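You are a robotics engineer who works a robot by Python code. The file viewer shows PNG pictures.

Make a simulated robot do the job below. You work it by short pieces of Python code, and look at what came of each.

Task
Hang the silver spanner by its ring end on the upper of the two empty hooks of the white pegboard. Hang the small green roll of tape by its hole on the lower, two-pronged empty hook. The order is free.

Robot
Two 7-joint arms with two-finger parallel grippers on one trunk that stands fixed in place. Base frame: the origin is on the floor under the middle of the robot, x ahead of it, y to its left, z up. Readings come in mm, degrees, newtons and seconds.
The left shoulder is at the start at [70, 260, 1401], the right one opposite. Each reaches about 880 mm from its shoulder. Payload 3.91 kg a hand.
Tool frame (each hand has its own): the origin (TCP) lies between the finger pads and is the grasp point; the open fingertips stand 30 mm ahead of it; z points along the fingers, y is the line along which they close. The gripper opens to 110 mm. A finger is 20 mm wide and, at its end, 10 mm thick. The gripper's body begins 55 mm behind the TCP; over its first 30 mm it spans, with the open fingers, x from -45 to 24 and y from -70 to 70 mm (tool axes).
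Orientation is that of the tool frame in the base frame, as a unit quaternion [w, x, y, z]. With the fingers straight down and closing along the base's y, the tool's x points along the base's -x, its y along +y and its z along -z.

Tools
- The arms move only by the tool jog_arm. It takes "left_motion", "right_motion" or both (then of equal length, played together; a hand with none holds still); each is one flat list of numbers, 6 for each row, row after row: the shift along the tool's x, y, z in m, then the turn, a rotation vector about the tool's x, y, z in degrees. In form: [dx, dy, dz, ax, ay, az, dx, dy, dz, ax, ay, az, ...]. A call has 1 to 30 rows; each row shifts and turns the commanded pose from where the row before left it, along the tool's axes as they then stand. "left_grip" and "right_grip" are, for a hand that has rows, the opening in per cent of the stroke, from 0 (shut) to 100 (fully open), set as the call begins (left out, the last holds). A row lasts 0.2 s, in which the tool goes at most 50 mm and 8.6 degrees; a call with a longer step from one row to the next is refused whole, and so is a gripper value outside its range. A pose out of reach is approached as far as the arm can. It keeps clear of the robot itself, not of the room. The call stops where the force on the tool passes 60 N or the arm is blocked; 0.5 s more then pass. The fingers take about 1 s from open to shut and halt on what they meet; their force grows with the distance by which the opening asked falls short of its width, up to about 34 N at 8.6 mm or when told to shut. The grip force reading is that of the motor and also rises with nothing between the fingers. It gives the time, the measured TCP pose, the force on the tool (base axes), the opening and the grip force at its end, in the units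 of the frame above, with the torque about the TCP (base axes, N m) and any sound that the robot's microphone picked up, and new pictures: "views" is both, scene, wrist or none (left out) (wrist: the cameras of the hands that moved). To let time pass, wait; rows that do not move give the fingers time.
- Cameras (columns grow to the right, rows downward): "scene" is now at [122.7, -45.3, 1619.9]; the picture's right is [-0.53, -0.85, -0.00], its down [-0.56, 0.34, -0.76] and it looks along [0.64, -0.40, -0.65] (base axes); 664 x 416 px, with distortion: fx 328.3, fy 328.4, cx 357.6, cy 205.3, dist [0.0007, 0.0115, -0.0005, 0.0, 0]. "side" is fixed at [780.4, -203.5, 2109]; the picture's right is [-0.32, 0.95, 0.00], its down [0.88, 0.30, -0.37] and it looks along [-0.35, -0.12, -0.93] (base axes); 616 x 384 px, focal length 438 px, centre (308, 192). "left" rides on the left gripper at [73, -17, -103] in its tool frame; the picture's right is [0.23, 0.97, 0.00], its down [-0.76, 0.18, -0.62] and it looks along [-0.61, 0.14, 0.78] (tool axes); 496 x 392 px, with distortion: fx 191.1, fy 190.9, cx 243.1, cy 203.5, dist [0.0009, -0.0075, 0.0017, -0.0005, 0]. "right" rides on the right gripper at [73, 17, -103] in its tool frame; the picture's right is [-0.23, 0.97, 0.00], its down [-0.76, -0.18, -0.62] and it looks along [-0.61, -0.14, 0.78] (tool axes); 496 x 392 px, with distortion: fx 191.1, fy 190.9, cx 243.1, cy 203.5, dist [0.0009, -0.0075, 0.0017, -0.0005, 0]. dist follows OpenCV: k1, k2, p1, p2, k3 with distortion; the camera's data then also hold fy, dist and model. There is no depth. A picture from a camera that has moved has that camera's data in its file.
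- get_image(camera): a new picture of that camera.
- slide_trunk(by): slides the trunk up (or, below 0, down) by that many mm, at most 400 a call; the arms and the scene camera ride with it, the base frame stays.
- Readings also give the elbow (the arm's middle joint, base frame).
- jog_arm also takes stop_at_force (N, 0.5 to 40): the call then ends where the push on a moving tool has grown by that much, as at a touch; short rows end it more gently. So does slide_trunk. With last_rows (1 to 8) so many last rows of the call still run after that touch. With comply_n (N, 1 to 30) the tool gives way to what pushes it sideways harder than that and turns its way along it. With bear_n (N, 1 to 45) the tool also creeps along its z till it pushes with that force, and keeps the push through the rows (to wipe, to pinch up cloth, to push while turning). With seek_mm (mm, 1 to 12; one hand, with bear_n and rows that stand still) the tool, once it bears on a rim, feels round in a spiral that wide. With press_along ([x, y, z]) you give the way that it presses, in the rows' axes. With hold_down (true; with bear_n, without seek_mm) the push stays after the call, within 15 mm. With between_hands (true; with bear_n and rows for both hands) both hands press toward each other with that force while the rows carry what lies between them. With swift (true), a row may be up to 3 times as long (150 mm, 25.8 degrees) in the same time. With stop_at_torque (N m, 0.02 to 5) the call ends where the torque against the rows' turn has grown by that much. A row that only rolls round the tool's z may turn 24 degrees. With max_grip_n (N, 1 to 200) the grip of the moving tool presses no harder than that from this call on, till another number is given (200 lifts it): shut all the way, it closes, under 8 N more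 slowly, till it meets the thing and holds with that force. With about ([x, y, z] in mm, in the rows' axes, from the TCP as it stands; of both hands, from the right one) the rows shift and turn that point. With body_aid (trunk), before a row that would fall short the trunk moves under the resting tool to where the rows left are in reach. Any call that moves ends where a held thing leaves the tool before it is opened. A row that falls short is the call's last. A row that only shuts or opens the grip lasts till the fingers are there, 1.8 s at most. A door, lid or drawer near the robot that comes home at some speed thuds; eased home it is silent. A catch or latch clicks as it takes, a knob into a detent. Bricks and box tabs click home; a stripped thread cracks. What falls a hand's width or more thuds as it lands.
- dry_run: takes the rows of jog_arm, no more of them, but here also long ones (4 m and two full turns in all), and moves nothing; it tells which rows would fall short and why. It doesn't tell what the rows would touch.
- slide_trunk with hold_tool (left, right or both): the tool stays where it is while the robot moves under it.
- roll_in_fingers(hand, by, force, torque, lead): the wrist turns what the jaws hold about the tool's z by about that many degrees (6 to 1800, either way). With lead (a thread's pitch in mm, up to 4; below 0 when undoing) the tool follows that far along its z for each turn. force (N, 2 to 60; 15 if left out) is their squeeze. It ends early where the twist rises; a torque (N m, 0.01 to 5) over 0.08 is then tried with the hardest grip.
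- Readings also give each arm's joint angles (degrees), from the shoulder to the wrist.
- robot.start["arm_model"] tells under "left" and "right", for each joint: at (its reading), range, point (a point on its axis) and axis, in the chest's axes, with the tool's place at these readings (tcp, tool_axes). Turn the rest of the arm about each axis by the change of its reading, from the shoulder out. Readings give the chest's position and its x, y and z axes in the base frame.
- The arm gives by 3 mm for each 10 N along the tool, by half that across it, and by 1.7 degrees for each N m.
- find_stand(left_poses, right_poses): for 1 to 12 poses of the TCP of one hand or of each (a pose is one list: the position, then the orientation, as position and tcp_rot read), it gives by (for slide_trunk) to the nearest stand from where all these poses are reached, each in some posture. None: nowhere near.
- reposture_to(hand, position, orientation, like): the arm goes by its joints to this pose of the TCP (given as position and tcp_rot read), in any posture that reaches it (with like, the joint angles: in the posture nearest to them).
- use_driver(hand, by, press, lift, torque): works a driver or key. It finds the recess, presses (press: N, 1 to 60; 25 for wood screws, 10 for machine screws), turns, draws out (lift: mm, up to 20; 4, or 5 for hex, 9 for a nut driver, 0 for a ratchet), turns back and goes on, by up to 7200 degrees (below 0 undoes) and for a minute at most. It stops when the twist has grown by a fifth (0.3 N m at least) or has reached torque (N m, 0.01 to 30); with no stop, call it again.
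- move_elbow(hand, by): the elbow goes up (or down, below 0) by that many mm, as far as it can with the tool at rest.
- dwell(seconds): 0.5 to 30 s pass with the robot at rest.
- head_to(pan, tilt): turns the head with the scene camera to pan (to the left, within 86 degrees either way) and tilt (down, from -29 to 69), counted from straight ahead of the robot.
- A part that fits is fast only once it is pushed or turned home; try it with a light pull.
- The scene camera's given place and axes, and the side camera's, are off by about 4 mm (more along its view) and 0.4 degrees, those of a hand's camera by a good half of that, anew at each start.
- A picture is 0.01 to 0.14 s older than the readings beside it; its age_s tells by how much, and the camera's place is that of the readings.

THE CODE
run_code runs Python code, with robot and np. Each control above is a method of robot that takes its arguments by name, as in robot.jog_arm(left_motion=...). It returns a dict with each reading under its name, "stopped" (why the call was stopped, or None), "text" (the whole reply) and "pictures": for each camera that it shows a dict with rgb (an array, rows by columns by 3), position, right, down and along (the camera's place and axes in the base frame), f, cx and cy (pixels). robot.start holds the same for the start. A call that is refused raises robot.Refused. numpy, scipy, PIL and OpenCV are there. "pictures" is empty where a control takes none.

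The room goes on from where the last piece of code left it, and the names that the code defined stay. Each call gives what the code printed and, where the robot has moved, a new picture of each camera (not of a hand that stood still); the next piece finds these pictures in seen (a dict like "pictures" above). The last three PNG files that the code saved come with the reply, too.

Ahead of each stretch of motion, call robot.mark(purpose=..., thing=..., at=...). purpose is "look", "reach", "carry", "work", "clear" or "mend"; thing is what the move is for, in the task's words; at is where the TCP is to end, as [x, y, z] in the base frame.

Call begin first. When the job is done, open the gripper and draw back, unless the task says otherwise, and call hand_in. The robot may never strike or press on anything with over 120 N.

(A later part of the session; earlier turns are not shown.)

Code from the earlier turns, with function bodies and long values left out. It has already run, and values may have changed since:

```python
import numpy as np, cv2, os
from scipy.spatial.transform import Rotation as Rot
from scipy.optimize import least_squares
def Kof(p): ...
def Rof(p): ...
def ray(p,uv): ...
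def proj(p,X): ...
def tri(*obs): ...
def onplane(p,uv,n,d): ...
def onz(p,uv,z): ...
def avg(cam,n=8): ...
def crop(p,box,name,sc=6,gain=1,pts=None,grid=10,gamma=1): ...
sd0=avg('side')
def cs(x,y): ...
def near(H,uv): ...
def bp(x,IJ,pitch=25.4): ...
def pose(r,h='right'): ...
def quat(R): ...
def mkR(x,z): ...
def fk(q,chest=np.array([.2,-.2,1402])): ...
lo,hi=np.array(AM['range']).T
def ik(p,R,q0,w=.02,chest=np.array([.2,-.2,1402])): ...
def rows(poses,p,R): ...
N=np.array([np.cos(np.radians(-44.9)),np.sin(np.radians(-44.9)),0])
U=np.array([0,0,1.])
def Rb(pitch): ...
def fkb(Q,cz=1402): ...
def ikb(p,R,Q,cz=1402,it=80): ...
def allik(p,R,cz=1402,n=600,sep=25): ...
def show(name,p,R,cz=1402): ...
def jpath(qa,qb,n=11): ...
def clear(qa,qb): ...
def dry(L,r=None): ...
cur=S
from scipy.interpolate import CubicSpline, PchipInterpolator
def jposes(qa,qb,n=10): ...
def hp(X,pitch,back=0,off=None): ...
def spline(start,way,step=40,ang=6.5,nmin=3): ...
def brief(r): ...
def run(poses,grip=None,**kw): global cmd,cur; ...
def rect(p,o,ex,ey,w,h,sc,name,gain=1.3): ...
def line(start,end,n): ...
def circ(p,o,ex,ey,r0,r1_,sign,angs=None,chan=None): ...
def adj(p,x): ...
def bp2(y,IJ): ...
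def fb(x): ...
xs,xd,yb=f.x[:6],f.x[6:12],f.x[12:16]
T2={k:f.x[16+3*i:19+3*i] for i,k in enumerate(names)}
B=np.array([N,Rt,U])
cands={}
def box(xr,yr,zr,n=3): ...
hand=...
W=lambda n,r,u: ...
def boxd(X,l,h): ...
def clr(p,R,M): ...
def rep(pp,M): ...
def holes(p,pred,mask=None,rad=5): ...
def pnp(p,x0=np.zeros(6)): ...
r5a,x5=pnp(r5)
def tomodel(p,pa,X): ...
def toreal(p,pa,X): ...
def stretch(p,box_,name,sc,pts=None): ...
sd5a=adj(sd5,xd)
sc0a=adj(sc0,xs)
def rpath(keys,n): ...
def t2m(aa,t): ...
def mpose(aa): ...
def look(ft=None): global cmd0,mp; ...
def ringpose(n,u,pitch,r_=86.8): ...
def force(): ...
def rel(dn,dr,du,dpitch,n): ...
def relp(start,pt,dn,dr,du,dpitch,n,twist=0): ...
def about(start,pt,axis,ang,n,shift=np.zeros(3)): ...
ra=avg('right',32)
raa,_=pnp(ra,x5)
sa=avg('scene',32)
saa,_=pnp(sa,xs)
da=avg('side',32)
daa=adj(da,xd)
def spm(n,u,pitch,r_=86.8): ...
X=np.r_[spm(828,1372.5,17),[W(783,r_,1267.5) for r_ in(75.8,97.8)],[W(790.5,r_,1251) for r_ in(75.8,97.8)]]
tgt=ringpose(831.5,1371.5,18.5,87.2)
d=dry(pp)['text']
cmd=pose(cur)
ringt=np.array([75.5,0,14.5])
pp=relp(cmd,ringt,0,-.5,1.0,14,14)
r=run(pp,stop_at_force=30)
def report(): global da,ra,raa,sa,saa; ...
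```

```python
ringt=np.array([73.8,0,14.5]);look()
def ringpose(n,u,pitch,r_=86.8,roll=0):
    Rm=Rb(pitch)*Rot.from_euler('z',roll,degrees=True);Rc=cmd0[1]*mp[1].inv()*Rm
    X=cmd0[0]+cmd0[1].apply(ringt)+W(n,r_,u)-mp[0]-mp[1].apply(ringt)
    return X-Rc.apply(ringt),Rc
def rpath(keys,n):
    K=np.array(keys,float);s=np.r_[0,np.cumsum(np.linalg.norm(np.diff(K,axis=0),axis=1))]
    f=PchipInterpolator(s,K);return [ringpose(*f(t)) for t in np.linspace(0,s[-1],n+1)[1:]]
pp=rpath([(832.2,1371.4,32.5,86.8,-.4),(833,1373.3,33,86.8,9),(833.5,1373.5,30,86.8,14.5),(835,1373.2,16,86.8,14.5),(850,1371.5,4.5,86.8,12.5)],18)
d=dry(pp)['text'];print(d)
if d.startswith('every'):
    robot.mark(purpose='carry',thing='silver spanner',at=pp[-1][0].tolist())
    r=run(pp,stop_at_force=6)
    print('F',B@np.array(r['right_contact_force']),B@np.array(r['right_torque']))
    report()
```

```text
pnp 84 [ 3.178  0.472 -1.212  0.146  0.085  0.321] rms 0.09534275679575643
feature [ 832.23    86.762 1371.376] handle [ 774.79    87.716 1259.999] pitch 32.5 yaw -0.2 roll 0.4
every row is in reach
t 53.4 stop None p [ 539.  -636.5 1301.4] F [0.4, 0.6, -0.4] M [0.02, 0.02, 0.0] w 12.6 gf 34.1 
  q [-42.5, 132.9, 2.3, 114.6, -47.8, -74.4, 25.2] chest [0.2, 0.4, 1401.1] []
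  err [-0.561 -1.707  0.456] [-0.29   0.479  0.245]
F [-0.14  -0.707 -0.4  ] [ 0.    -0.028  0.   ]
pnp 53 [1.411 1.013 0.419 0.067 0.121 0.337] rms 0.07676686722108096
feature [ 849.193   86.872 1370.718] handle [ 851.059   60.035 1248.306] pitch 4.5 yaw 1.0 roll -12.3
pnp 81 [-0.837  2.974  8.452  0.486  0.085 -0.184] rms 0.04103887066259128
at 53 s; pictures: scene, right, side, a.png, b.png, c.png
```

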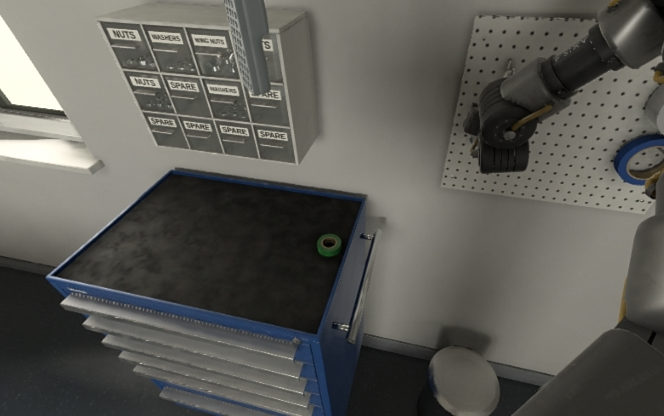

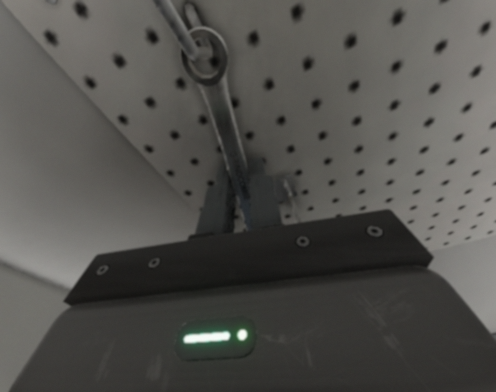

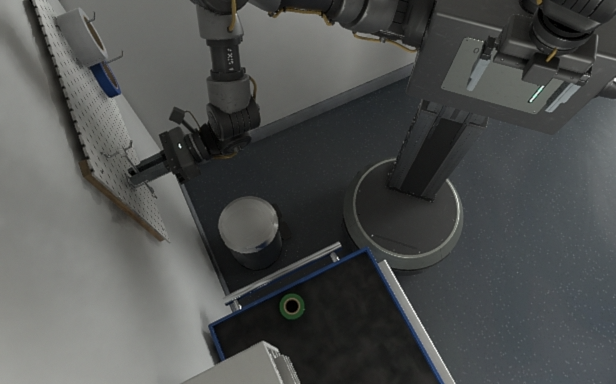

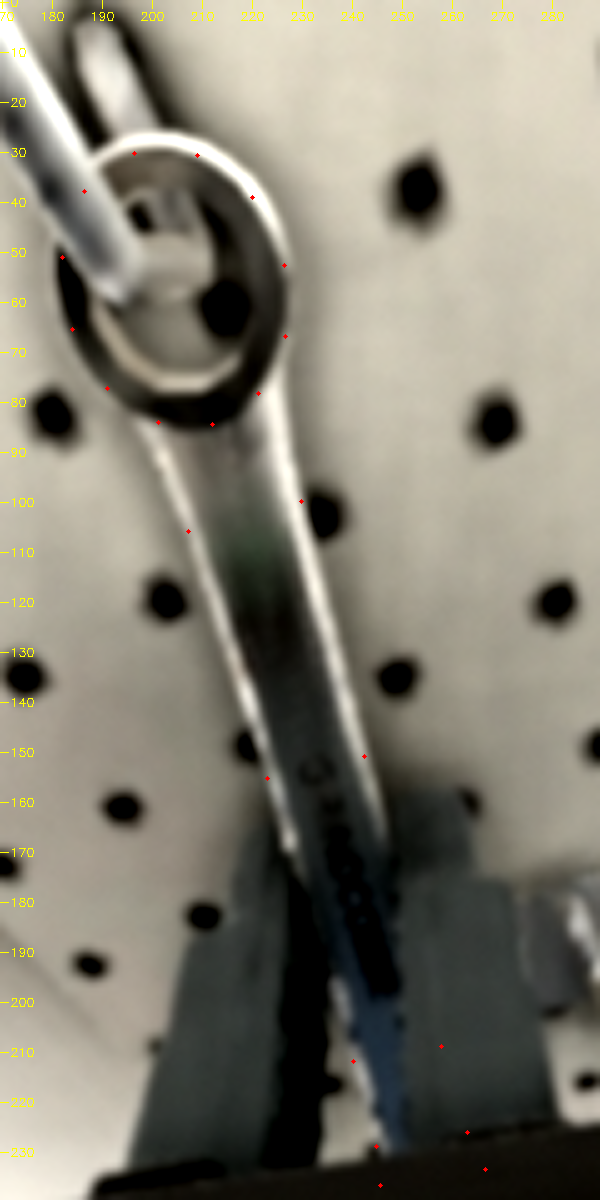

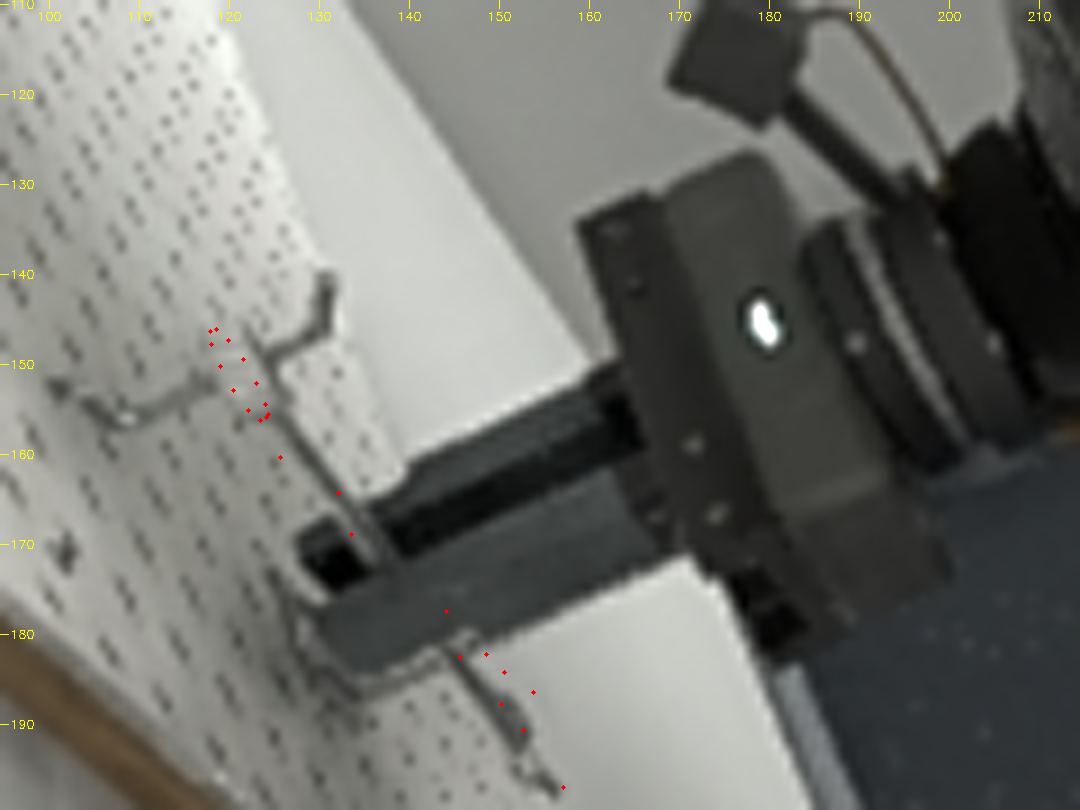

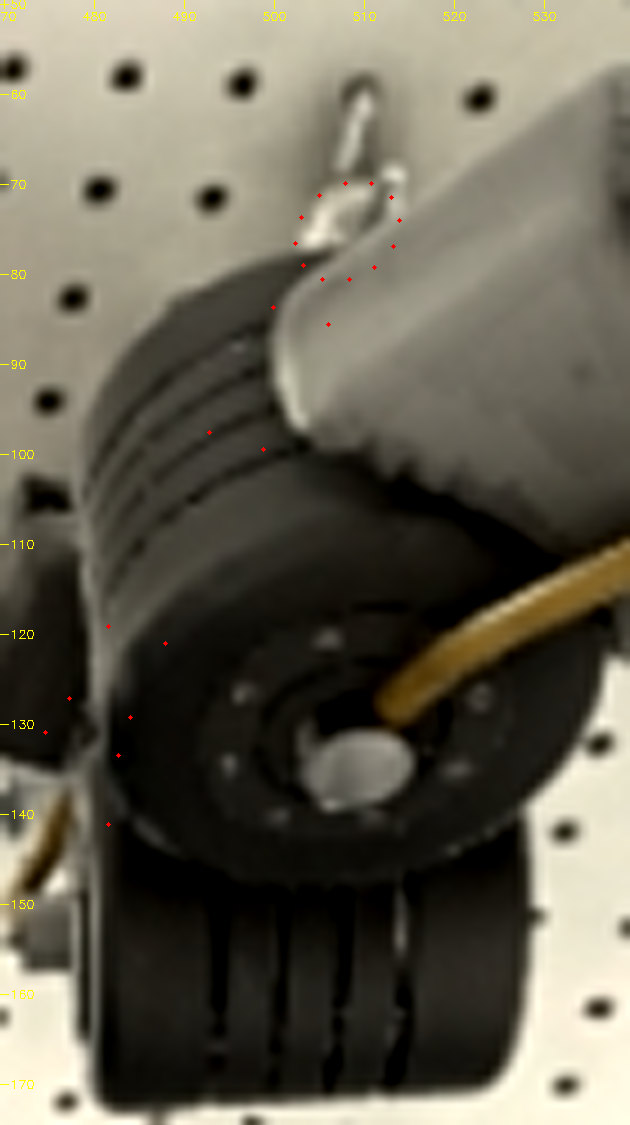

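```python
pp=rpath([(849.2,1370.7,4.5,86.9,12.3),(849.5,1368.3,3.5,86.8,10.6)],4)
r=run(pp,stop_at_force=3)
robot.mark(purpose='clear',thing='silver spanner',at=(cmd[0]-N*110+U*14).tolist())
r=run([cmd],grip=30)
a_open=avg('right');stretch(a_open,(170,0,290,240),'a.png',4)
pp=spline(cmd,[(cmd[0]-N*105+U*14,Rb(8)*Rb(0).inv()*cmd[1])],step=20)
d=dry(pp)['text'];print(d)
if d.startswith('every'):
    r=run(pp)
    ra=avg('right',16);raa,_=pnp(ra,x5);da=avg('side');sa=avg('scene')
    stretch(ra,(150,20,330,240),'b.png',5);stretch(da,(95,120,195,210),'c.png',10)
```

```text
t 54.8 stop stopped in row 4 (right hand): the force on the tool changed by as much as was asked; the commanded pose now lies on the row's line, as far along as the tool got p [ 538.5 -637.7 1299.4] F [0.8, -0.1, 1.3] M [-0.04, 0.09, 0.05] w 12.6 gf 34.2 
  q [-43.5, 132.9, 2.7, 114.3, -48.5, -75.5, 24.8] chest [0.2, 0.0, 1401.0] []
  err [-0.554 -0.247  1.716] [0.299 0.316 0.25 ]
t 55.6 stop None p [ 538.3 -636.3 1298.6] F [-0.8, 0.7, -1.0] M [-0.02, 0.0, -0.01] w 32.6 gf 0.0 
  q [-43.4, 132.8, 2.7, 114.4, -48.6, -75.5, 24.7] chest [0.1, 0.1, 1401.0] []
  err [-0.2  1.4 -0.8] [ 0.001  0.017 -0.149]
every row is in reach
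t 58.0 stop None p [ 462.8 -563.2 1311.5] F [-0.3, -1.0, -0.5] M [-0.02, 0.0, -0.02] w 32.6 gf 0.0 
  q [-67.3, 91.7, 50.7, 136.9, 19.4, -92.5, -85.6] chest [0.2, 0.3, 1400.7] []
  err [-1.324  0.383 -1.9  ] [ 0.06   0.133 -0.394]
pnp 102 [ 1.936  0.623 -1.272  0.166  0.126  0.315] rms 0.06873361049288482
at 58 s; pictures: scene, right, side, a.png, b.png, c.png
```

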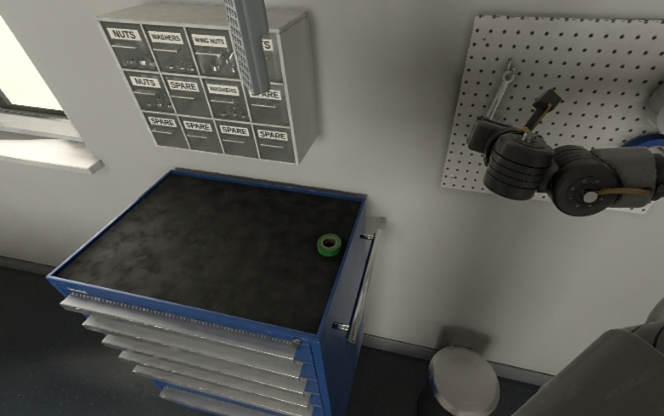

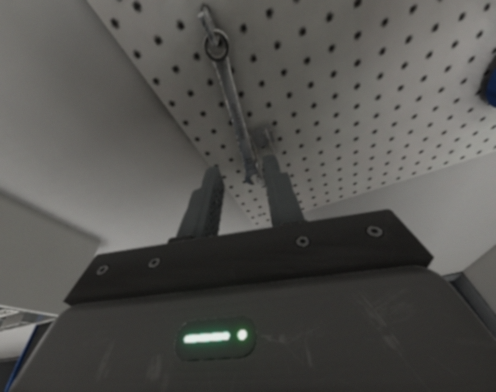

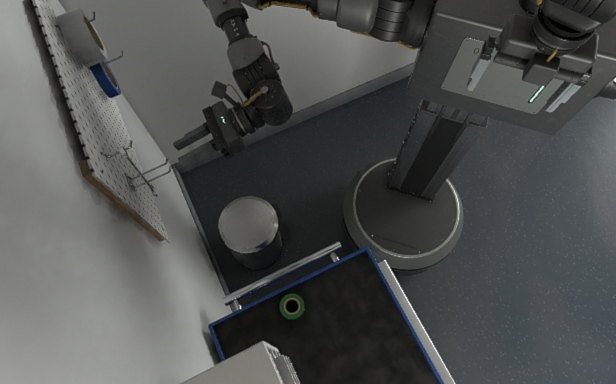

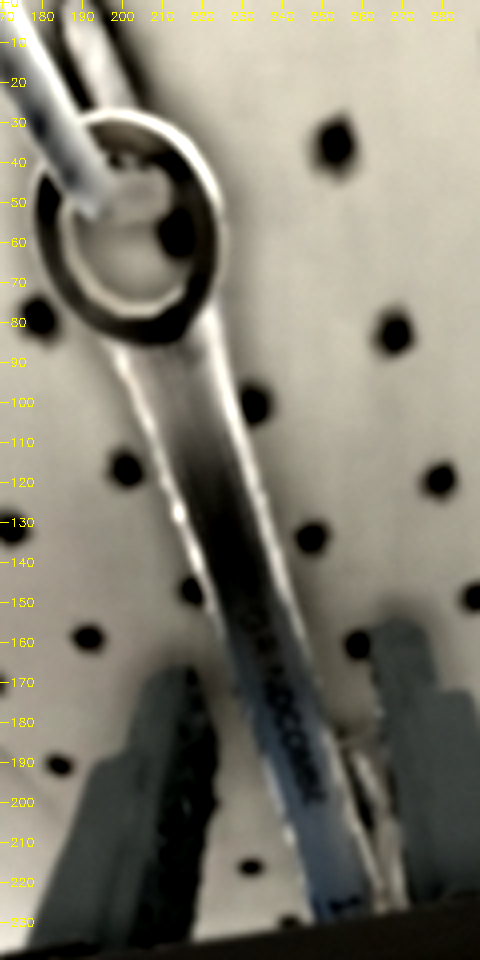

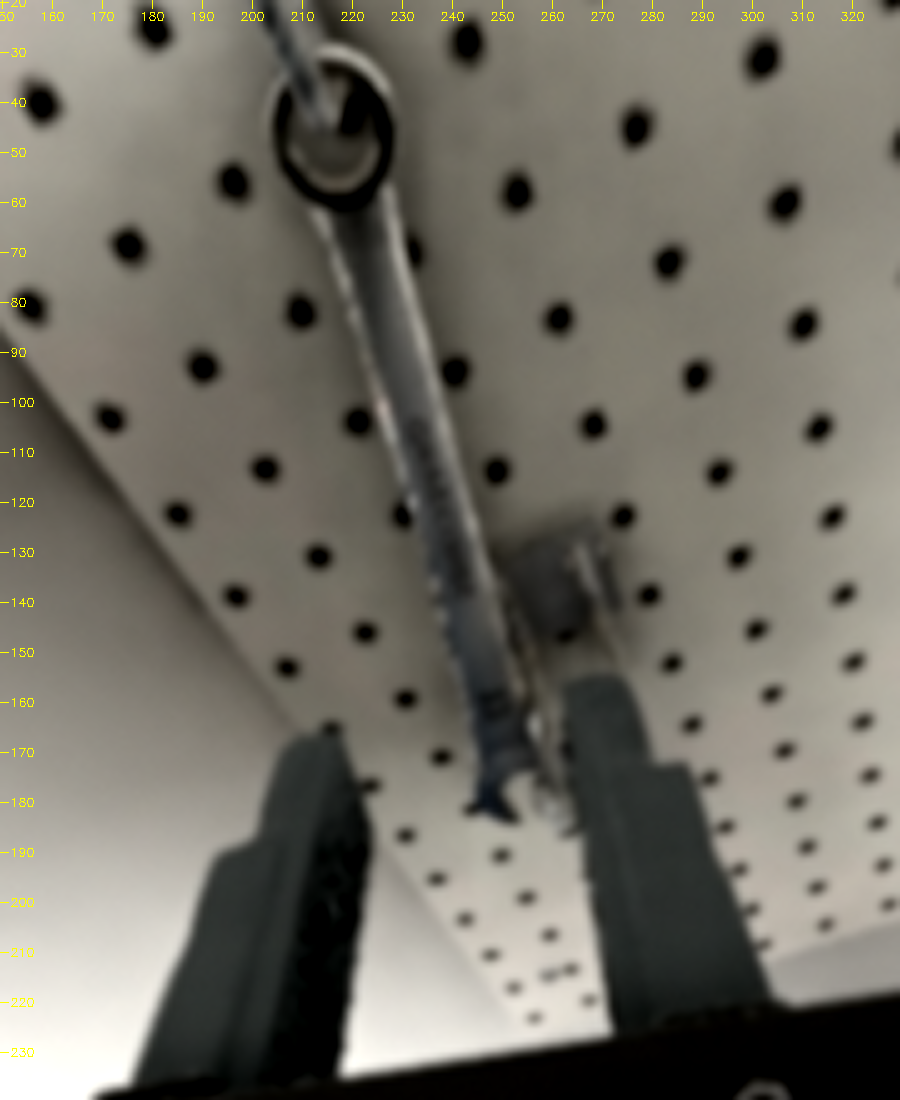

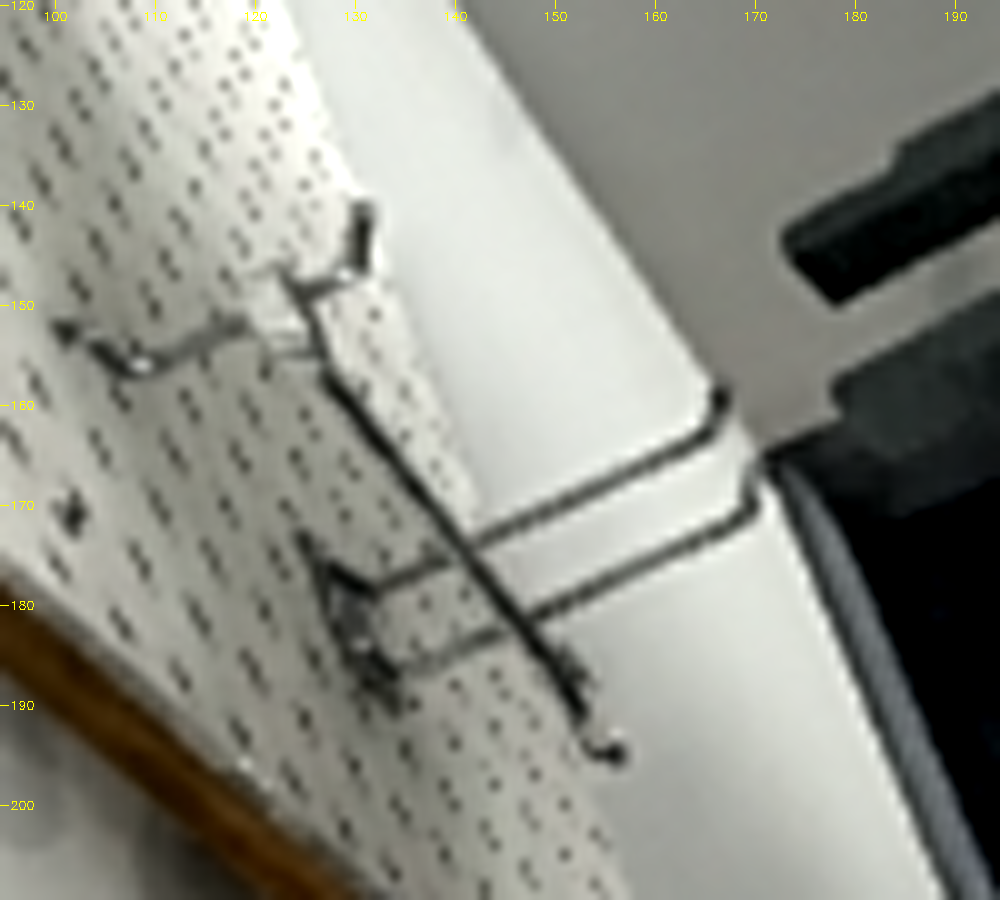

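```python
sd0a=adj(sd0,xd)
cc,e=tri((sc0a,(279,32)),(sd0a,(262,340.5)));print('cab',B@cc,e,B@onplane(sc0a,(297,163.5),N,cc@N))
print('rim',B@onz(sd0a,(212,326),975),B@onz(sd0a,(365,253),975),'tape',B@T2['tape top'])
tp=np.array([660.3,-286.5,993.]);a=np.radians(-105);Rtp=mkR([np.cos(a),np.sin(a),0],[0,0,-1])
cmd=pose(cur);qn=np.array(cur['right_joint angles'])
pv=np.array([590,-270,1085.])
qv=ikb(pv,Rtp,np.array([[95,20,-125,70,-55,20,60.]]))[0][0];print(qv)
hand_o=np.r_[hand,box((-10,10),(-60,60),(-55,30))]
for key,qs in [('now',qn),('b',np.array([-20,100,0,130,0,-80,-60.])),('c',np.array([20,92,-37,135,19,-92,-85.])),('d',np.array([20,92,-37,135,-50,-85,-10.]))]:
    J=jposes(qs,qv,8)[(0 if key=='now' else 1):]
    pp=spline(cmd,J+[(tp+[0,0,55],Rtp)],step=42,ang=7);cands[key]=pp
    print(key,len(pp),np.min([clr(p,R,hand_o) for p,R in pp[2:]],0).round(),dry((pp+[(tp,Rtp)])[:30])['text'][:150])
rep(cands['now'][::2],hand_o)
pp=spline(cmd,[(np.array([440,-500,1260.]),Rb(30)),(np.array([490,-390,1150.]),Rb(65)),(pv,Rtp),(tp+[0,0,55],Rtp)]);cands['cart']=pp
print(len(pp),np.min([clr(p,R,hand_o) for p,R in pp[2:]],0).round(),dry((pp+[(tp,Rtp)])[:30])['text'][:250])
```

```text
cab [ 740.239 -349.418 1452.076] [[-0.0, 0.0], [-0.0, 0.0]] [ 740.239 -352.771 1161.338]
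rim [ 868.838 -218.804  975.   ] [ 436.851 -226.085  975.   ] tape [ 670.306 -262.713  976.523]
[ 100.432   26.154 -123.575   82.858  -62.291   12.762   72.048]
now 29 [ 3.  0. 33. 72.] every row is in reach
b 25 [13.  0. 33. 73.] right hand would fall short: row 3, 4, 5, 6, 7, 8, 9, 10, 11, 12, 13, 14, 15, 16, 17, 18, 19, 20, 21, 22, 23, 24, 25, 26 (row 3: joint 1, 5 at its end
c 26 [22.  6. 33. 92.] right hand would fall short: row 4, 5, 6, 7, 8, 9, 10, 11, 12, 13, 14, 15, 16, 17, 18, 19, 20, 21, 22, 23, 24, 25, 26, 27 (row 4: joint 1, 5 at its en
d 21 [ 42.   0.  33. 116.] right hand would fall short: row 4, 5, 6, 7, 8, 9, 10, 11, 12, 13, 14, 15, 16, 17, 18, 19, 20, 21, 22 (row 4: joint 1, 5 at its end (1 is at the shoul
[ 462. -572. 1304.] [ 0.69 -0.69 -0.22] [ 31. 326. 351. 109.]
[ 462. -606. 1265.] [ 0.69 -0.68 -0.25] [  3. 315. 370.  83.]
[ 468. -610. 1206.] [ 0.72 -0.6  -0.34] [ 23. 285. 371.  72.]
[ 483. -584. 1145.] [ 0.75 -0.48 -0.45] [ 66. 238. 351.  77.]
[ 504. -539. 1095.] [ 0.78 -0.33 -0.53] [101. 169. 319.  91.]
[ 527. -477. 1055.] [ 0.79 -0.15 -0.59] [143.  93. 275. 116.]
[ 547. -403. 1025.] [ 0.77  0.06 -0.64] [185.  17. 224. 151.]
[ 562. -323. 1006.] [ 0.7   0.26 -0.67] [239.   0. 192. 197.]
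[ 565. -244.  998.] [ 0.56  0.43 -0.71] [295.   0. 187. 233.]
[ 559. -182.  995.] [ 0.35  0.52 -0.78] [339.   0. 182. 259.]
[ 559. -170. 1000.] [ 0.16  0.45 -0.88] [343.   0. 169. 258.]
[ 560. -203. 1032.] [ 0.05  0.26 -0.96] [302.  18. 143. 247.]
[ 571. -251. 1078.] [ 0.01  0.06 -1.  ] [262.  68. 117. 219.]
[ 621. -281. 1072.] [-0.   -0.01 -1.  ] [254.  62.  59. 164.]
[ 660. -286. 1048.] [-0. -0. -1.] [263.  38.  33. 132.]
23 [ 68.  38.  33. 132.] right hand would fall short: row 5, 6, 7, 8, 9, 10, 11, 12, 13, 14, 15, 16, 17, 18, 19, 20, 21, 22, 23, 24 (row 5: joint 1, 4 at its end (1 is at the shoulder); short by 29.0 mm and 7.0 degrees; another posture of the arm reaches the last pose; with
at 58 s; pictures: scene, side
```

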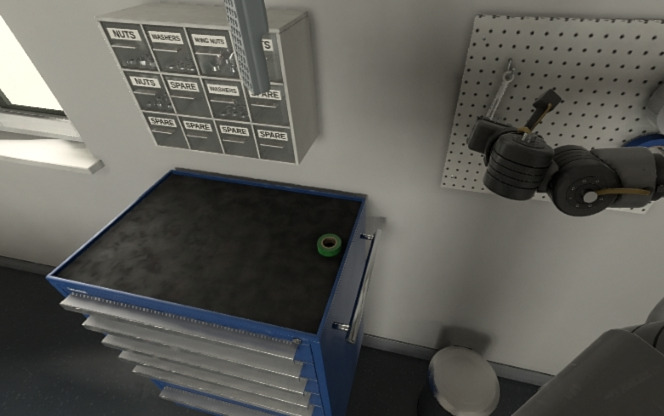

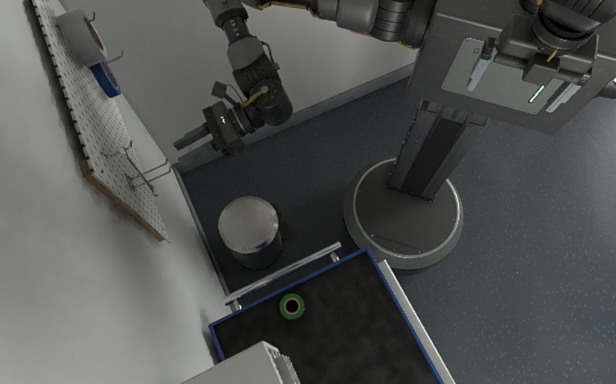

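```python
def pts_of(Q,M):
    a,b,P,A=fkb(Q,1401);X=a[:,None]+np.einsum('nij,mj->nmi',b,M);return a,b,P,X
def bd(X,l,h):
    Y=X@B.T;D=np.maximum(np.array(l)-Y,Y-np.array(h));return np.linalg.norm(np.maximum(0,D),axis=-1)+np.minimum(0,D.max(-1))
def clrb(Q,M):
    a,b,P,X=pts_of(Q,M);Wp=P[:,3:];rad=np.r_[np.zeros(len(M)),80,65,65,50];X=np.concatenate([X,Wp],1)
    return np.stack([(bd(X,l,h)-rad).min(1) for l,h in [((780,50,1200),(900,102,1272)),((814,60,1200),(900,100,1398)),((785,340,1150),(900,470,1420)),((400,-900,0),(880,-130,980)),((725,-800,1160),(900,-349,1465))]],1),a,b
def plan(qa,pb,Rb_,qb0,M,n=12,want=(70,70,70,75,60),wj=1.,fixq=0.02):
    qb0=ikb(pb,Rb_,np.array([qb0],float),1401)[0][0]
    c0=clrb(np.array([qa,qb0]),M)[0];k=np.arange(1,n+1)[:,None]
    want=np.minimum(np.array(want),np.minimum(c0[0]+22*k,c0[1]+22*(n-k)))
    def f(x):
        Q=np.r_[[qa],x.reshape(n,7)];c,a,b=clrb(Q,M);w=np.degrees(Rot.from_matrix(b[1:]@b[:-1].transpose(0,2,1)).as_rotvec())
        mg=np.minimum(12,3*k)
        return np.r_[wj*np.diff(Q,axis=0).ravel(),2*np.diff(Q,2,axis=0).ravel(),.25*np.diff(a,axis=0).ravel(),.5*np.diff(a,2,axis=0).ravel(),1.2*w.ravel(),2*np.maximum(0,want-c[1:]).ravel(),
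          4*np.maximum(0,mg-np.minimum(Q[1:]-lo,hi-Q[1:])).ravel(),20*(a[-1]-pb),40*np.degrees((Rot.from_matrix(b[-1])*Rb_.inv()).as_rotvec()),fixq*(Q[-1]-qb0)]
    s=least_squares(f,np.linspace(qa,qb0,n+1)[1:].ravel(),max_nfev=60)
    Q=s.x.reshape(n,7);c,a,b=clrb(Q,M)
    return Q,[(a[i],Rot.from_matrix(b[i])) for i in range(n-1)]+[(pb,Rb_)],c
ptv=tp+[0,0,60]
Q,J,c=plan(qn,ptv,Rtp,[92,17,-125,55,-60,20,50],hand_o,fixq=.5)
for i in range(len(Q)): print(Q[i].round(),J[i][0].round(),J[i][1].apply([0,0,1]).round(2),c[i].round())
pp=spline(cmd,J,step=40,ang=6.5);print(len(pp),dry((pp+[(tp,Rtp)])[:30])['text'])
```

```text
[-53.  87.  32. 141.   9. -84. -70.] [ 447. -535. 1261.] [ 0.77 -0.57 -0.3 ] [ 53.  87. 196. 297. 349.]
[-37.  83.  16. 140.  -2. -75. -56.] [ 445. -514. 1213.] [ 0.8  -0.45 -0.39] [ 68. 102. 206. 265. 335.]
[-21.  79.   1. 136. -13. -67. -43.] [ 459. -496. 1177.] [ 0.82 -0.34 -0.46] [ 84. 117. 206. 226. 313.]
[ -4.  76. -12. 132. -25. -60. -31.] [ 481. -475. 1151.] [ 0.82 -0.23 -0.52] [104. 138. 196. 186. 284.]
[ 13.  73. -25. 127. -36. -53. -19.] [ 507. -453. 1133.] [ 0.8  -0.12 -0.59] [ 84. 119. 179. 146. 251.]
[ 30.  69. -37. 121. -46. -45.  -7.] [ 537. -431. 1121.] [ 0.76 -0.03 -0.65] [ 69. 104. 159. 110. 215.]
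[ 46.  65. -48. 113. -55. -37.   4.] [ 568. -411. 1116.] [ 0.68  0.05 -0.73] [ 70. 102. 146.  84. 180.]
[ 61.  60. -60. 103. -62. -27.  14.] [ 596. -393. 1113.] [ 0.57  0.11 -0.82] [ 73. 106. 148.  74. 149.]
[ 73.  53. -72.  91. -68. -18.  23.] [ 620. -373. 1109.] [ 0.42  0.14 -0.89] [ 95. 123. 172.  75. 125.]
[ 82.  43. -85.  78. -72.  -8.  31.] [ 638. -349. 1100.] [ 0.26  0.13 -0.96] [114. 125. 221.  74.  85.]
[ 87.  32. -97.  63. -73.   3.  39.] [ 650. -321. 1080.] [ 0.11  0.09 -0.99] [136. 143. 292.  63.  51.]
[  88.   18. -111.   48.  -73.   13.   47.] [ 660. -286. 1053.] [ 0.  0. -1.] [191. 204. 381.  43.  30.]
22 every row is in reach
at 58 s; pictures: scene, side
```

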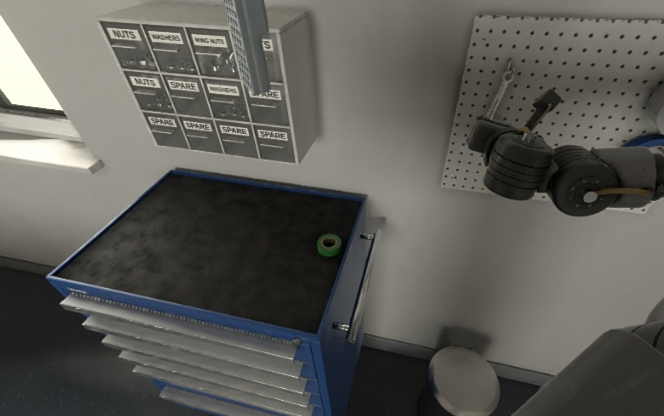

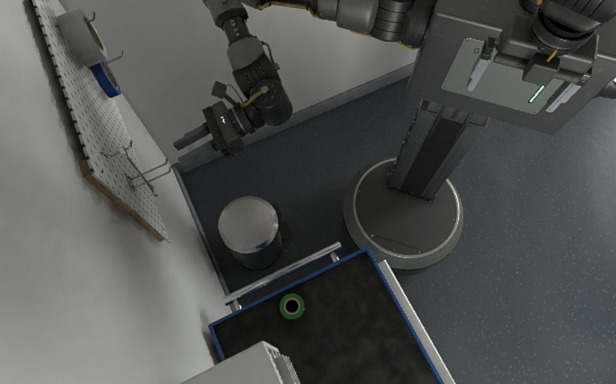

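```python
robot.mark(purpose='reach',thing='small green roll of tape',at=tp.tolist())
r=run(pp,grip=78)
t1=avg('right');poset1=pose(cur)
crop(t1,(150,60,350,240),'a.png',5,1.3,pts=proj(t1,[tp+[32*np.cos(a),32*np.sin(a),-14.5] for a in np.arange(0,6.28,.5236)]))
```

```text
t 63.2 stop None p [ 661.1 -285.8 1056.7] F [0.8, -0.9, 0.8] M [-0.01, 0.02, 0.0] w 86.2 gf 0.0 
  q [82.5, 17.6, -90.0, 39.1, -82.9, -2.7, 36.2] chest [-0.0, -0.1, 1400.5] []
  err [0.8 0.7 3.7] [ 0.161 -0.021  0.046]
at 63 s; pictures: scene, right, side, a.png
```

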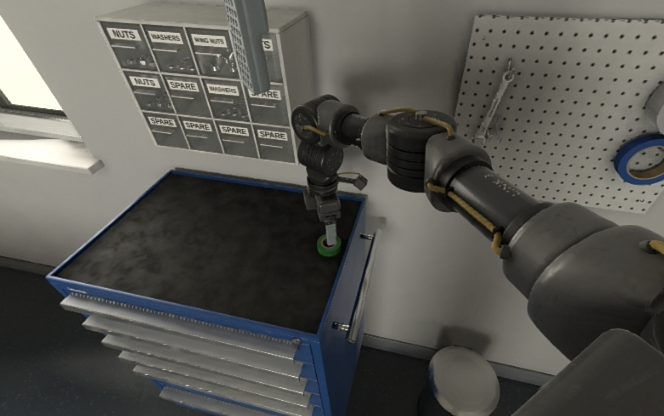

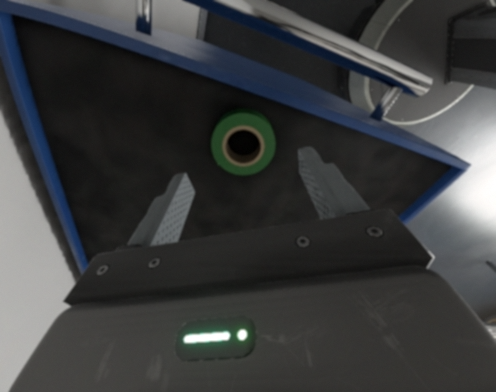

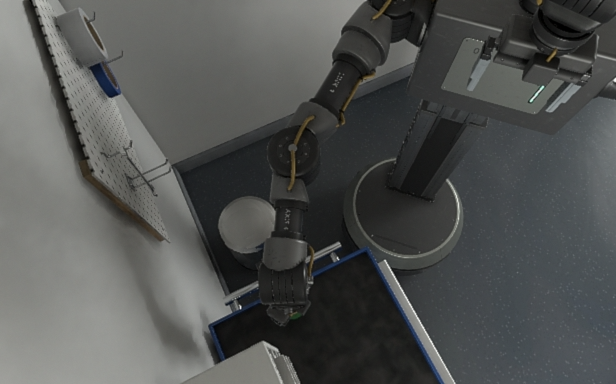

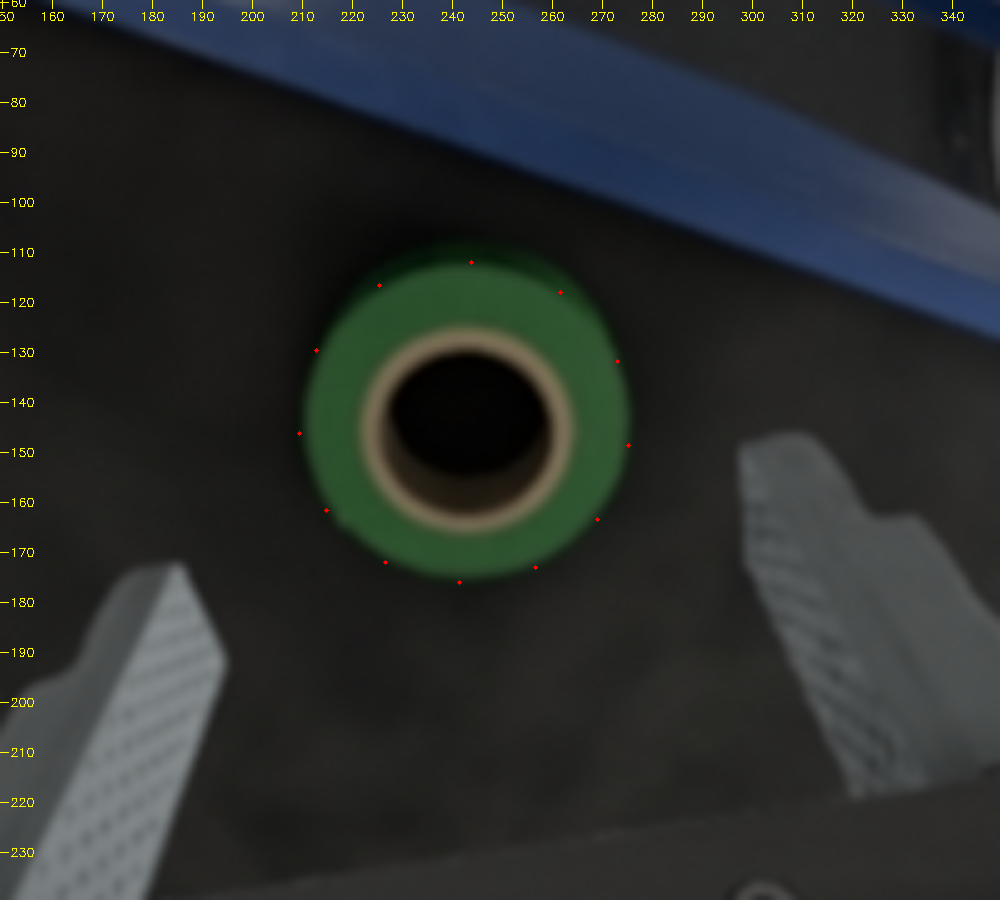

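```python
grn=lambda f:f[...,1]-f[...,2]; red=lambda f:f[...,0]
e1,e2=Rtp.apply([1,0,0]),Rtp.apply([0,1,0])
print(circ(t1,[660,-286.5,978.7],e1,e2,26,37,-1,np.arange(0,360,12),grn),circ(t1,[660,-286.5,978.7],e1,e2,12,19,1,np.arange(0,360,12),red))
r=run(spline(cmd,[(cmd[0]+[-1,-.5,-62.5],Rtp)],step=18))
if r['stopped'] is None and abs(r['right_contact_force'][2])<4:
    r=run([cmd],grip=0)
    t2=avg('right');poset2=pose(cur)
    print(circ(t2,[660,-286.5,978.7],e1,e2,12,19,1,np.arange(0,360,12),red))
    crop(t2,(150,80,350,240),'a.png',5,1.5)
```

```text
(array([ 659.562, -287.214,  978.7  ]), np.float64(63.15), np.float64(0.92)) (array([ 659.785, -286.748,  978.7  ]), np.float64(33.03), np.float64(0.09))
t 64.6 stop None p [ 660.7 -287.4  993.3] F [-0.1, 0.0, 0.6] M [0.02, 0.03, -0.01] w 86.2 gf 0.1 
  q [79.9, 14.5, -105.2, 35.0, -71.5, 8.6, 38.1] chest [0.3, 0.4, 1400.7] []
  err [ 1.4 -0.4  2.8] [ 0.161 -0.021  0.046]
t 65.9 stop None p [ 660.2 -287.2  993.1] F [-0.3, -0.2, 2.0] M [-0.01, 0.03, 0.0] w 60.4 gf 33.7 
  q [79.8, 14.6, -105.1, 35.2, -71.5, 8.4, 38.2] chest [-0.0, 0.4, 1400.7] []
  err [ 0.9 -0.2  2.6] [ 0.161 -0.021  0.046]
(array([ 661.307, -287.994,  978.7  ]), np.float64(33.52), np.float64(0.18))
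at 66 s; pictures: scene, right, side, a.png
```

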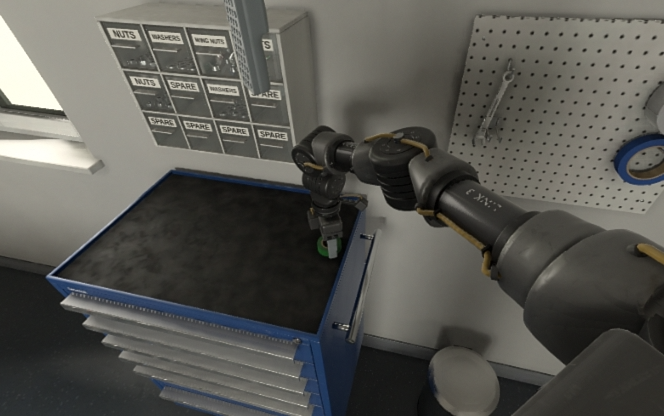

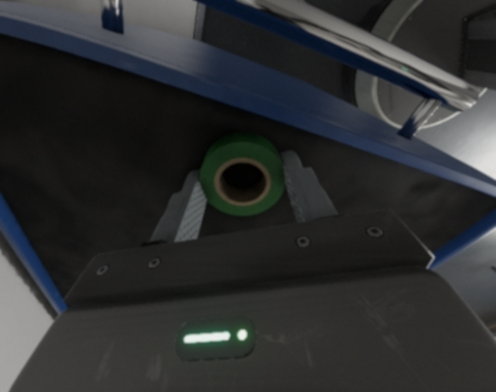

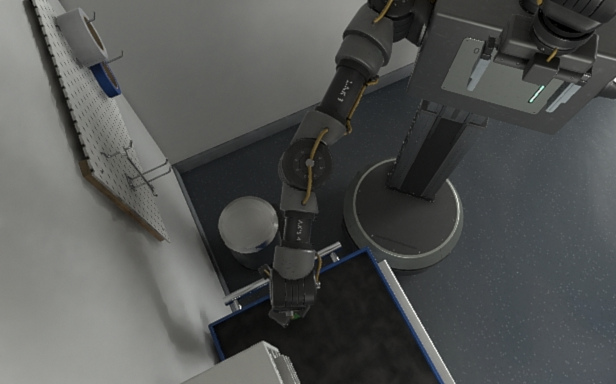

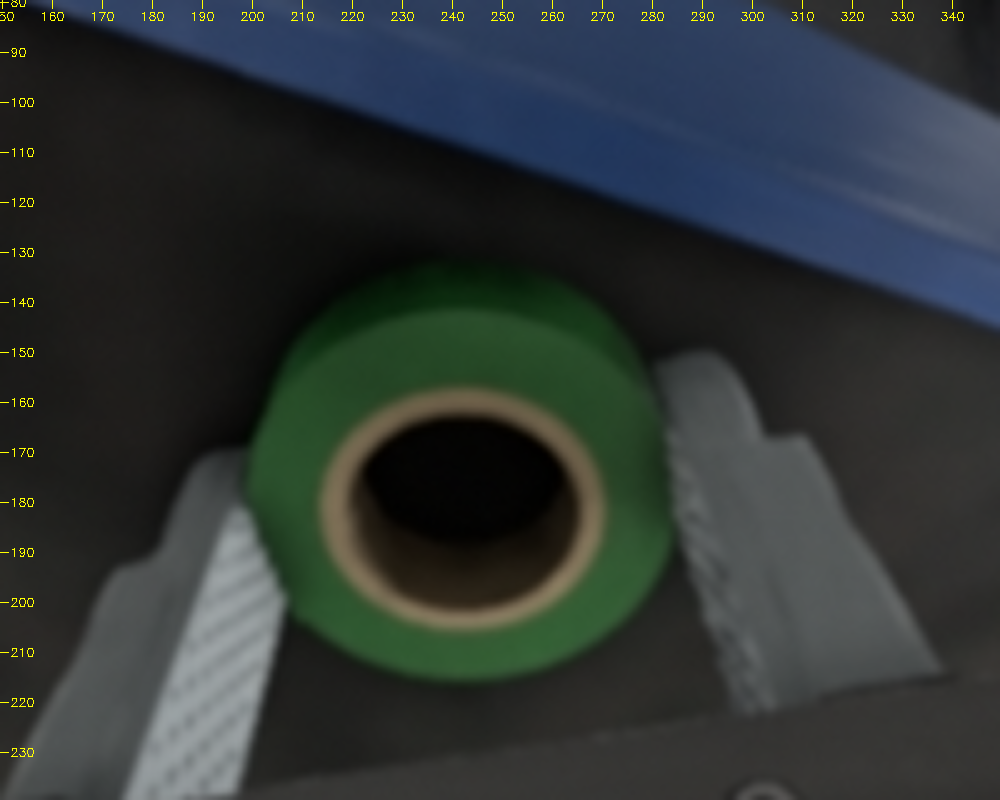

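```python
ringt=np.array([0,0,23.5])
wire=np.r_[np.linspace((783,1267.5),(790.5,1250.7),60),np.linspace((790.5,1250.7),(870,1244.2),240)]
def best(s,ph):
    c,sn=np.cos(np.radians(ph)),np.sin(np.radians(ph));z=np.array([c,-sn]);x=np.array([sn,c]);w=wire-s;m=np.abs(w@z)<10.5
    h=w[m]@x;return np.array(s)+x*(h.max()+h.min())/2,h.max()-h.min()
keys=[]
for s,ph in [((780.5,1273),50),((783,1267.5),50),((786.7,1259),46),((790.5,1250.7),35),((796,1250.3),22),((802,1249.8),11),((812,1249),4)]:
    c,e=best(s,ph);print(c,ph,e.round(1));keys.append((c[0],c[1],ph,86.8,0))
offm=W(1.5,-1.2,.5)
hang=[hp(W(k[0],86.8,k[1])+offm,k[2]) for k in keys]
pre=hp(W(768,86.8,1291)+offm,50)
cmd=pose(cur);qn=np.array(cur['right_joint angles'])
lift=(cmd[0]+[-5,-5,40],cmd[1]);ql=ikb(*lift,qn[None],1401)[0][0]
Mt=np.r_[hand_o,[[32*np.cos(a),32*np.sin(a),z] for a in np.arange(0,6.28,.785) for z in(14,33)]]
Q,J,c=plan(ql,*pre,[-15,128,6,120,-60,-12,0],Mt,want=(60,60,60,70,60),fixq=.5)
for i in range(len(Q)): print(Q[i].round(),J[i][0].round(),J[i][1].apply([0,0,1]).round(2),c[i].round())
pp=spline(cmd,[lift]+J,step=36,ang=6);print(len(pp),dry((pp+hang[1::2]+hang[-1:])[:30])['text'])
rep(pp[:5],Mt)
```

```text
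[ 778.767 1271.546] 50 1.3
[ 781.852 1266.537] 50 3.0
[ 786.776 1259.073] 46 6.3
[ 792.293 1253.261] 35 6.3
[ 796.299 1251.041] 22 5.0
[ 801.992 1249.759] 11 2.3
[ 811.996 1248.941] 4 0.2
[ 83.  31. -92.  60. -77.   1.  38.] [ 636. -316. 1058.] [ 0.05  0.11 -0.99] [129. 147. 297.  42.  60.]
[ 80.  42. -82.  75. -76.  -2.  35.] [ 613. -337. 1082.] [ 0.13  0.19 -0.97] [110. 127. 229.  63.  94.]
[ 74.  52. -73.  88. -75.  -5.  31.] [ 585. -358. 1099.] [ 0.23  0.25 -0.94] [ 98. 122. 177.  75. 137.]
[ 67.  60. -64. 100. -73.  -8.  27.] [ 553. -378. 1114.] [ 0.32  0.28 -0.91] [ 74. 103. 145.  94. 177.]
[ 58.  68. -54. 110. -71. -10.  23.] [ 518. -400. 1130.] [ 0.39  0.27 -0.88] [ 59.  95. 136. 120. 212.]
[ 49.  75. -44. 118. -69. -11.  18.] [ 485. -424. 1148.] [ 0.45  0.25 -0.86] [ 60.  95. 145. 153. 251.]
[ 39.  83. -34. 124. -66. -11.  14.] [ 456. -451. 1169.] [ 0.5   0.19 -0.85] [ 65.  99. 165. 189. 289.]
[ 29.  90. -24. 128. -64. -11.  10.] [ 434. -478. 1193.] [ 0.52  0.12 -0.84] [ 68. 101. 183. 227. 322.]
[ 18.  98. -15. 130. -61. -11.   6.] [ 422. -504. 1220.] [ 0.53  0.02 -0.85] [ 84. 102. 189. 263. 346.]
[  7. 107.  -7. 129. -59. -11.   3.] [ 422. -529. 1248.] [ 0.52 -0.1  -0.85] [ 64.  94. 185. 294. 362.]
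[ -4. 117.   0. 125. -58. -12.  -1.] [ 438. -557. 1277.] [ 0.49 -0.26 -0.83] [ 32.  66. 194. 317. 370.]
[-15. 127.   5. 118. -58. -15.  -4.] [ 474. -593. 1310.] [ 0.46 -0.45 -0.77] [ 13.  14. 190. 338. 365.]
22 every row is in reach
[ 659. -288. 1006.] [-0.  0. -1.] [276.   0.  46. 132.]
[ 656. -291. 1029.] [-0. -0. -1.] [264.  15.  44. 132.]
[ 646. -304. 1049.] [ 0.02  0.05 -1.  ] [236.  34.  45. 129.]
[ 632. -321. 1063.] [ 0.06  0.13 -0.99] [204.  46.  65. 127.]
[ 618. -334. 1078.] [ 0.12  0.18 -0.98] [177.  60.  86. 127.]
at 66 s; pictures: scene, side
```

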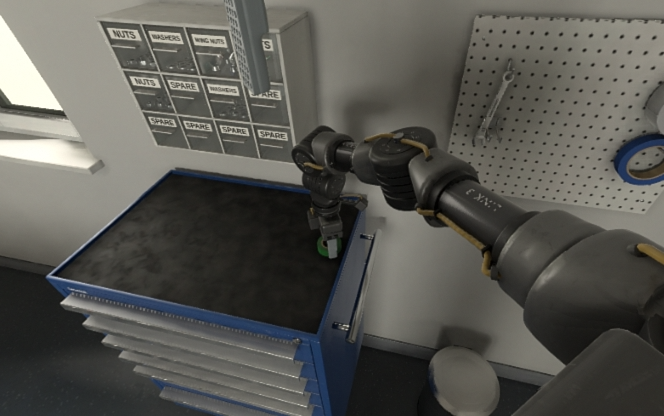

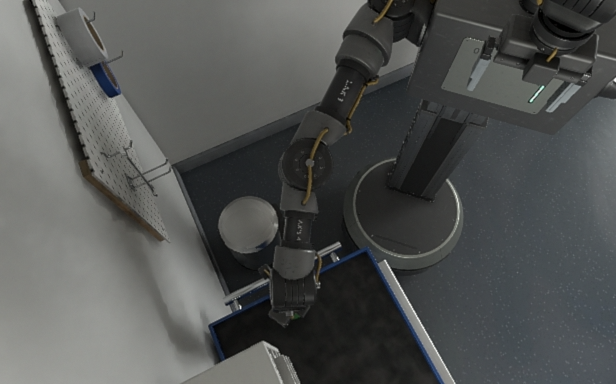

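```python
sh=W(-7,0,8)
J2=[(p+sh*w,R) for (p,R),w in zip(J,[0]*8+[.3,.7,1,1])]
pp=spline(cmd,[lift]+J2,step=34,ang=6)
dense=np.array([[rr*np.cos(a),rr*np.sin(a),33] for a in np.arange(0,6.28,.2) for rr in(16,24,32)])
print([int(clr(p,R,dense)[0]) for p,R in pp[-6:]])
d=dry((pp+hang[1::2]+hang[-1:])[:30])['text'];print(d)
if d.startswith('every'):
    robot.mark(purpose='carry',thing='small green roll of tape',at=hang[-1][0].tolist())
    r=run(pp)
    ra,raa=look();da=avg('side')
    o=circ(raa,t2m(raa,[0,0,14]),mp[1].apply([1,0,0]),mp[1].apply([0,1,0]),17.5,23,-1,np.arange(0,360,12),lambda f:f[...,0]-.6*f[...,1]);print(o,mp[1].inv().apply(o[0]-mp[0]))
    PR=np.array([W(n,r_,u) for r_ in(75.8,97.8) for n,u in[(783,1267.5),(790.5,1250.7),(820,1248.3)]])
    crop(ra,(170,90,320,240),'a.png',7,1.5,pts=proj(raa,PR))
    crop(da,(105,110,225,210),'b.png',9,1.5,pts=proj(sd5a,[t2m(raa,[31*np.cos(a),31*np.sin(a),z]) for a in np.arange(0,6.28,.3927) for z in(14,33)]))
```

```text
[72, 54, 37, 30, 29, 28]
every row is in reach
t 68.6 stop stopped in row 7 (right hand): the held thing left the tool; the commanded pose is now the measured one p [ 587.1 -355.5 1097.9] F [0.3, 0.2, 0.4] M [-0.01, 0.02, -0.01] w 0.0 gf 25.2 
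  q [98.3, 49.8, -116.1, 92.1, -51.2, 6.1, 41.7] chest [0.8, 1.0, 1403.0] []
  err [ 118.113  232.698 -219.602] [ 54.817   9.632 -35.178]
Traceback (most recent call last):
  File "code32", line 5, in look
    a=avg('right',16);aa,x=pnp(a,x5);mp=mpose(aa);cmd0=cmd
                           ~~~^^^^^^
  File "code24", line 22, in pnp
    f=least_squares(lambda x:np.r_[(proj(adj(p,x),X)-uv).ravel()/.15,x/[5,5,5,1,1,1]],x,loss='soft_l1');x=f.x
  File "code24", line 22, in <lambda>
    f=least_squares(lambda x:np.r_[(proj(adj(p,x),X)-uv).ravel()/.15,x/[5,5,5,1,1,1]],x,loss='soft_l1');x=f.x
                                    ~~~~^^^^^^^^^^^^
  File "code2", line 11, in proj
    X=np.atleast_2d(np.array(X,float)); c=(X-p['position'])@Rof(p).T
                                           ~^~~~~~~~~~~~~~
ValueError: operands could not be broadcast together with shapes (1,0) (3,)
at 69 s; pictures: scene, right, side
```

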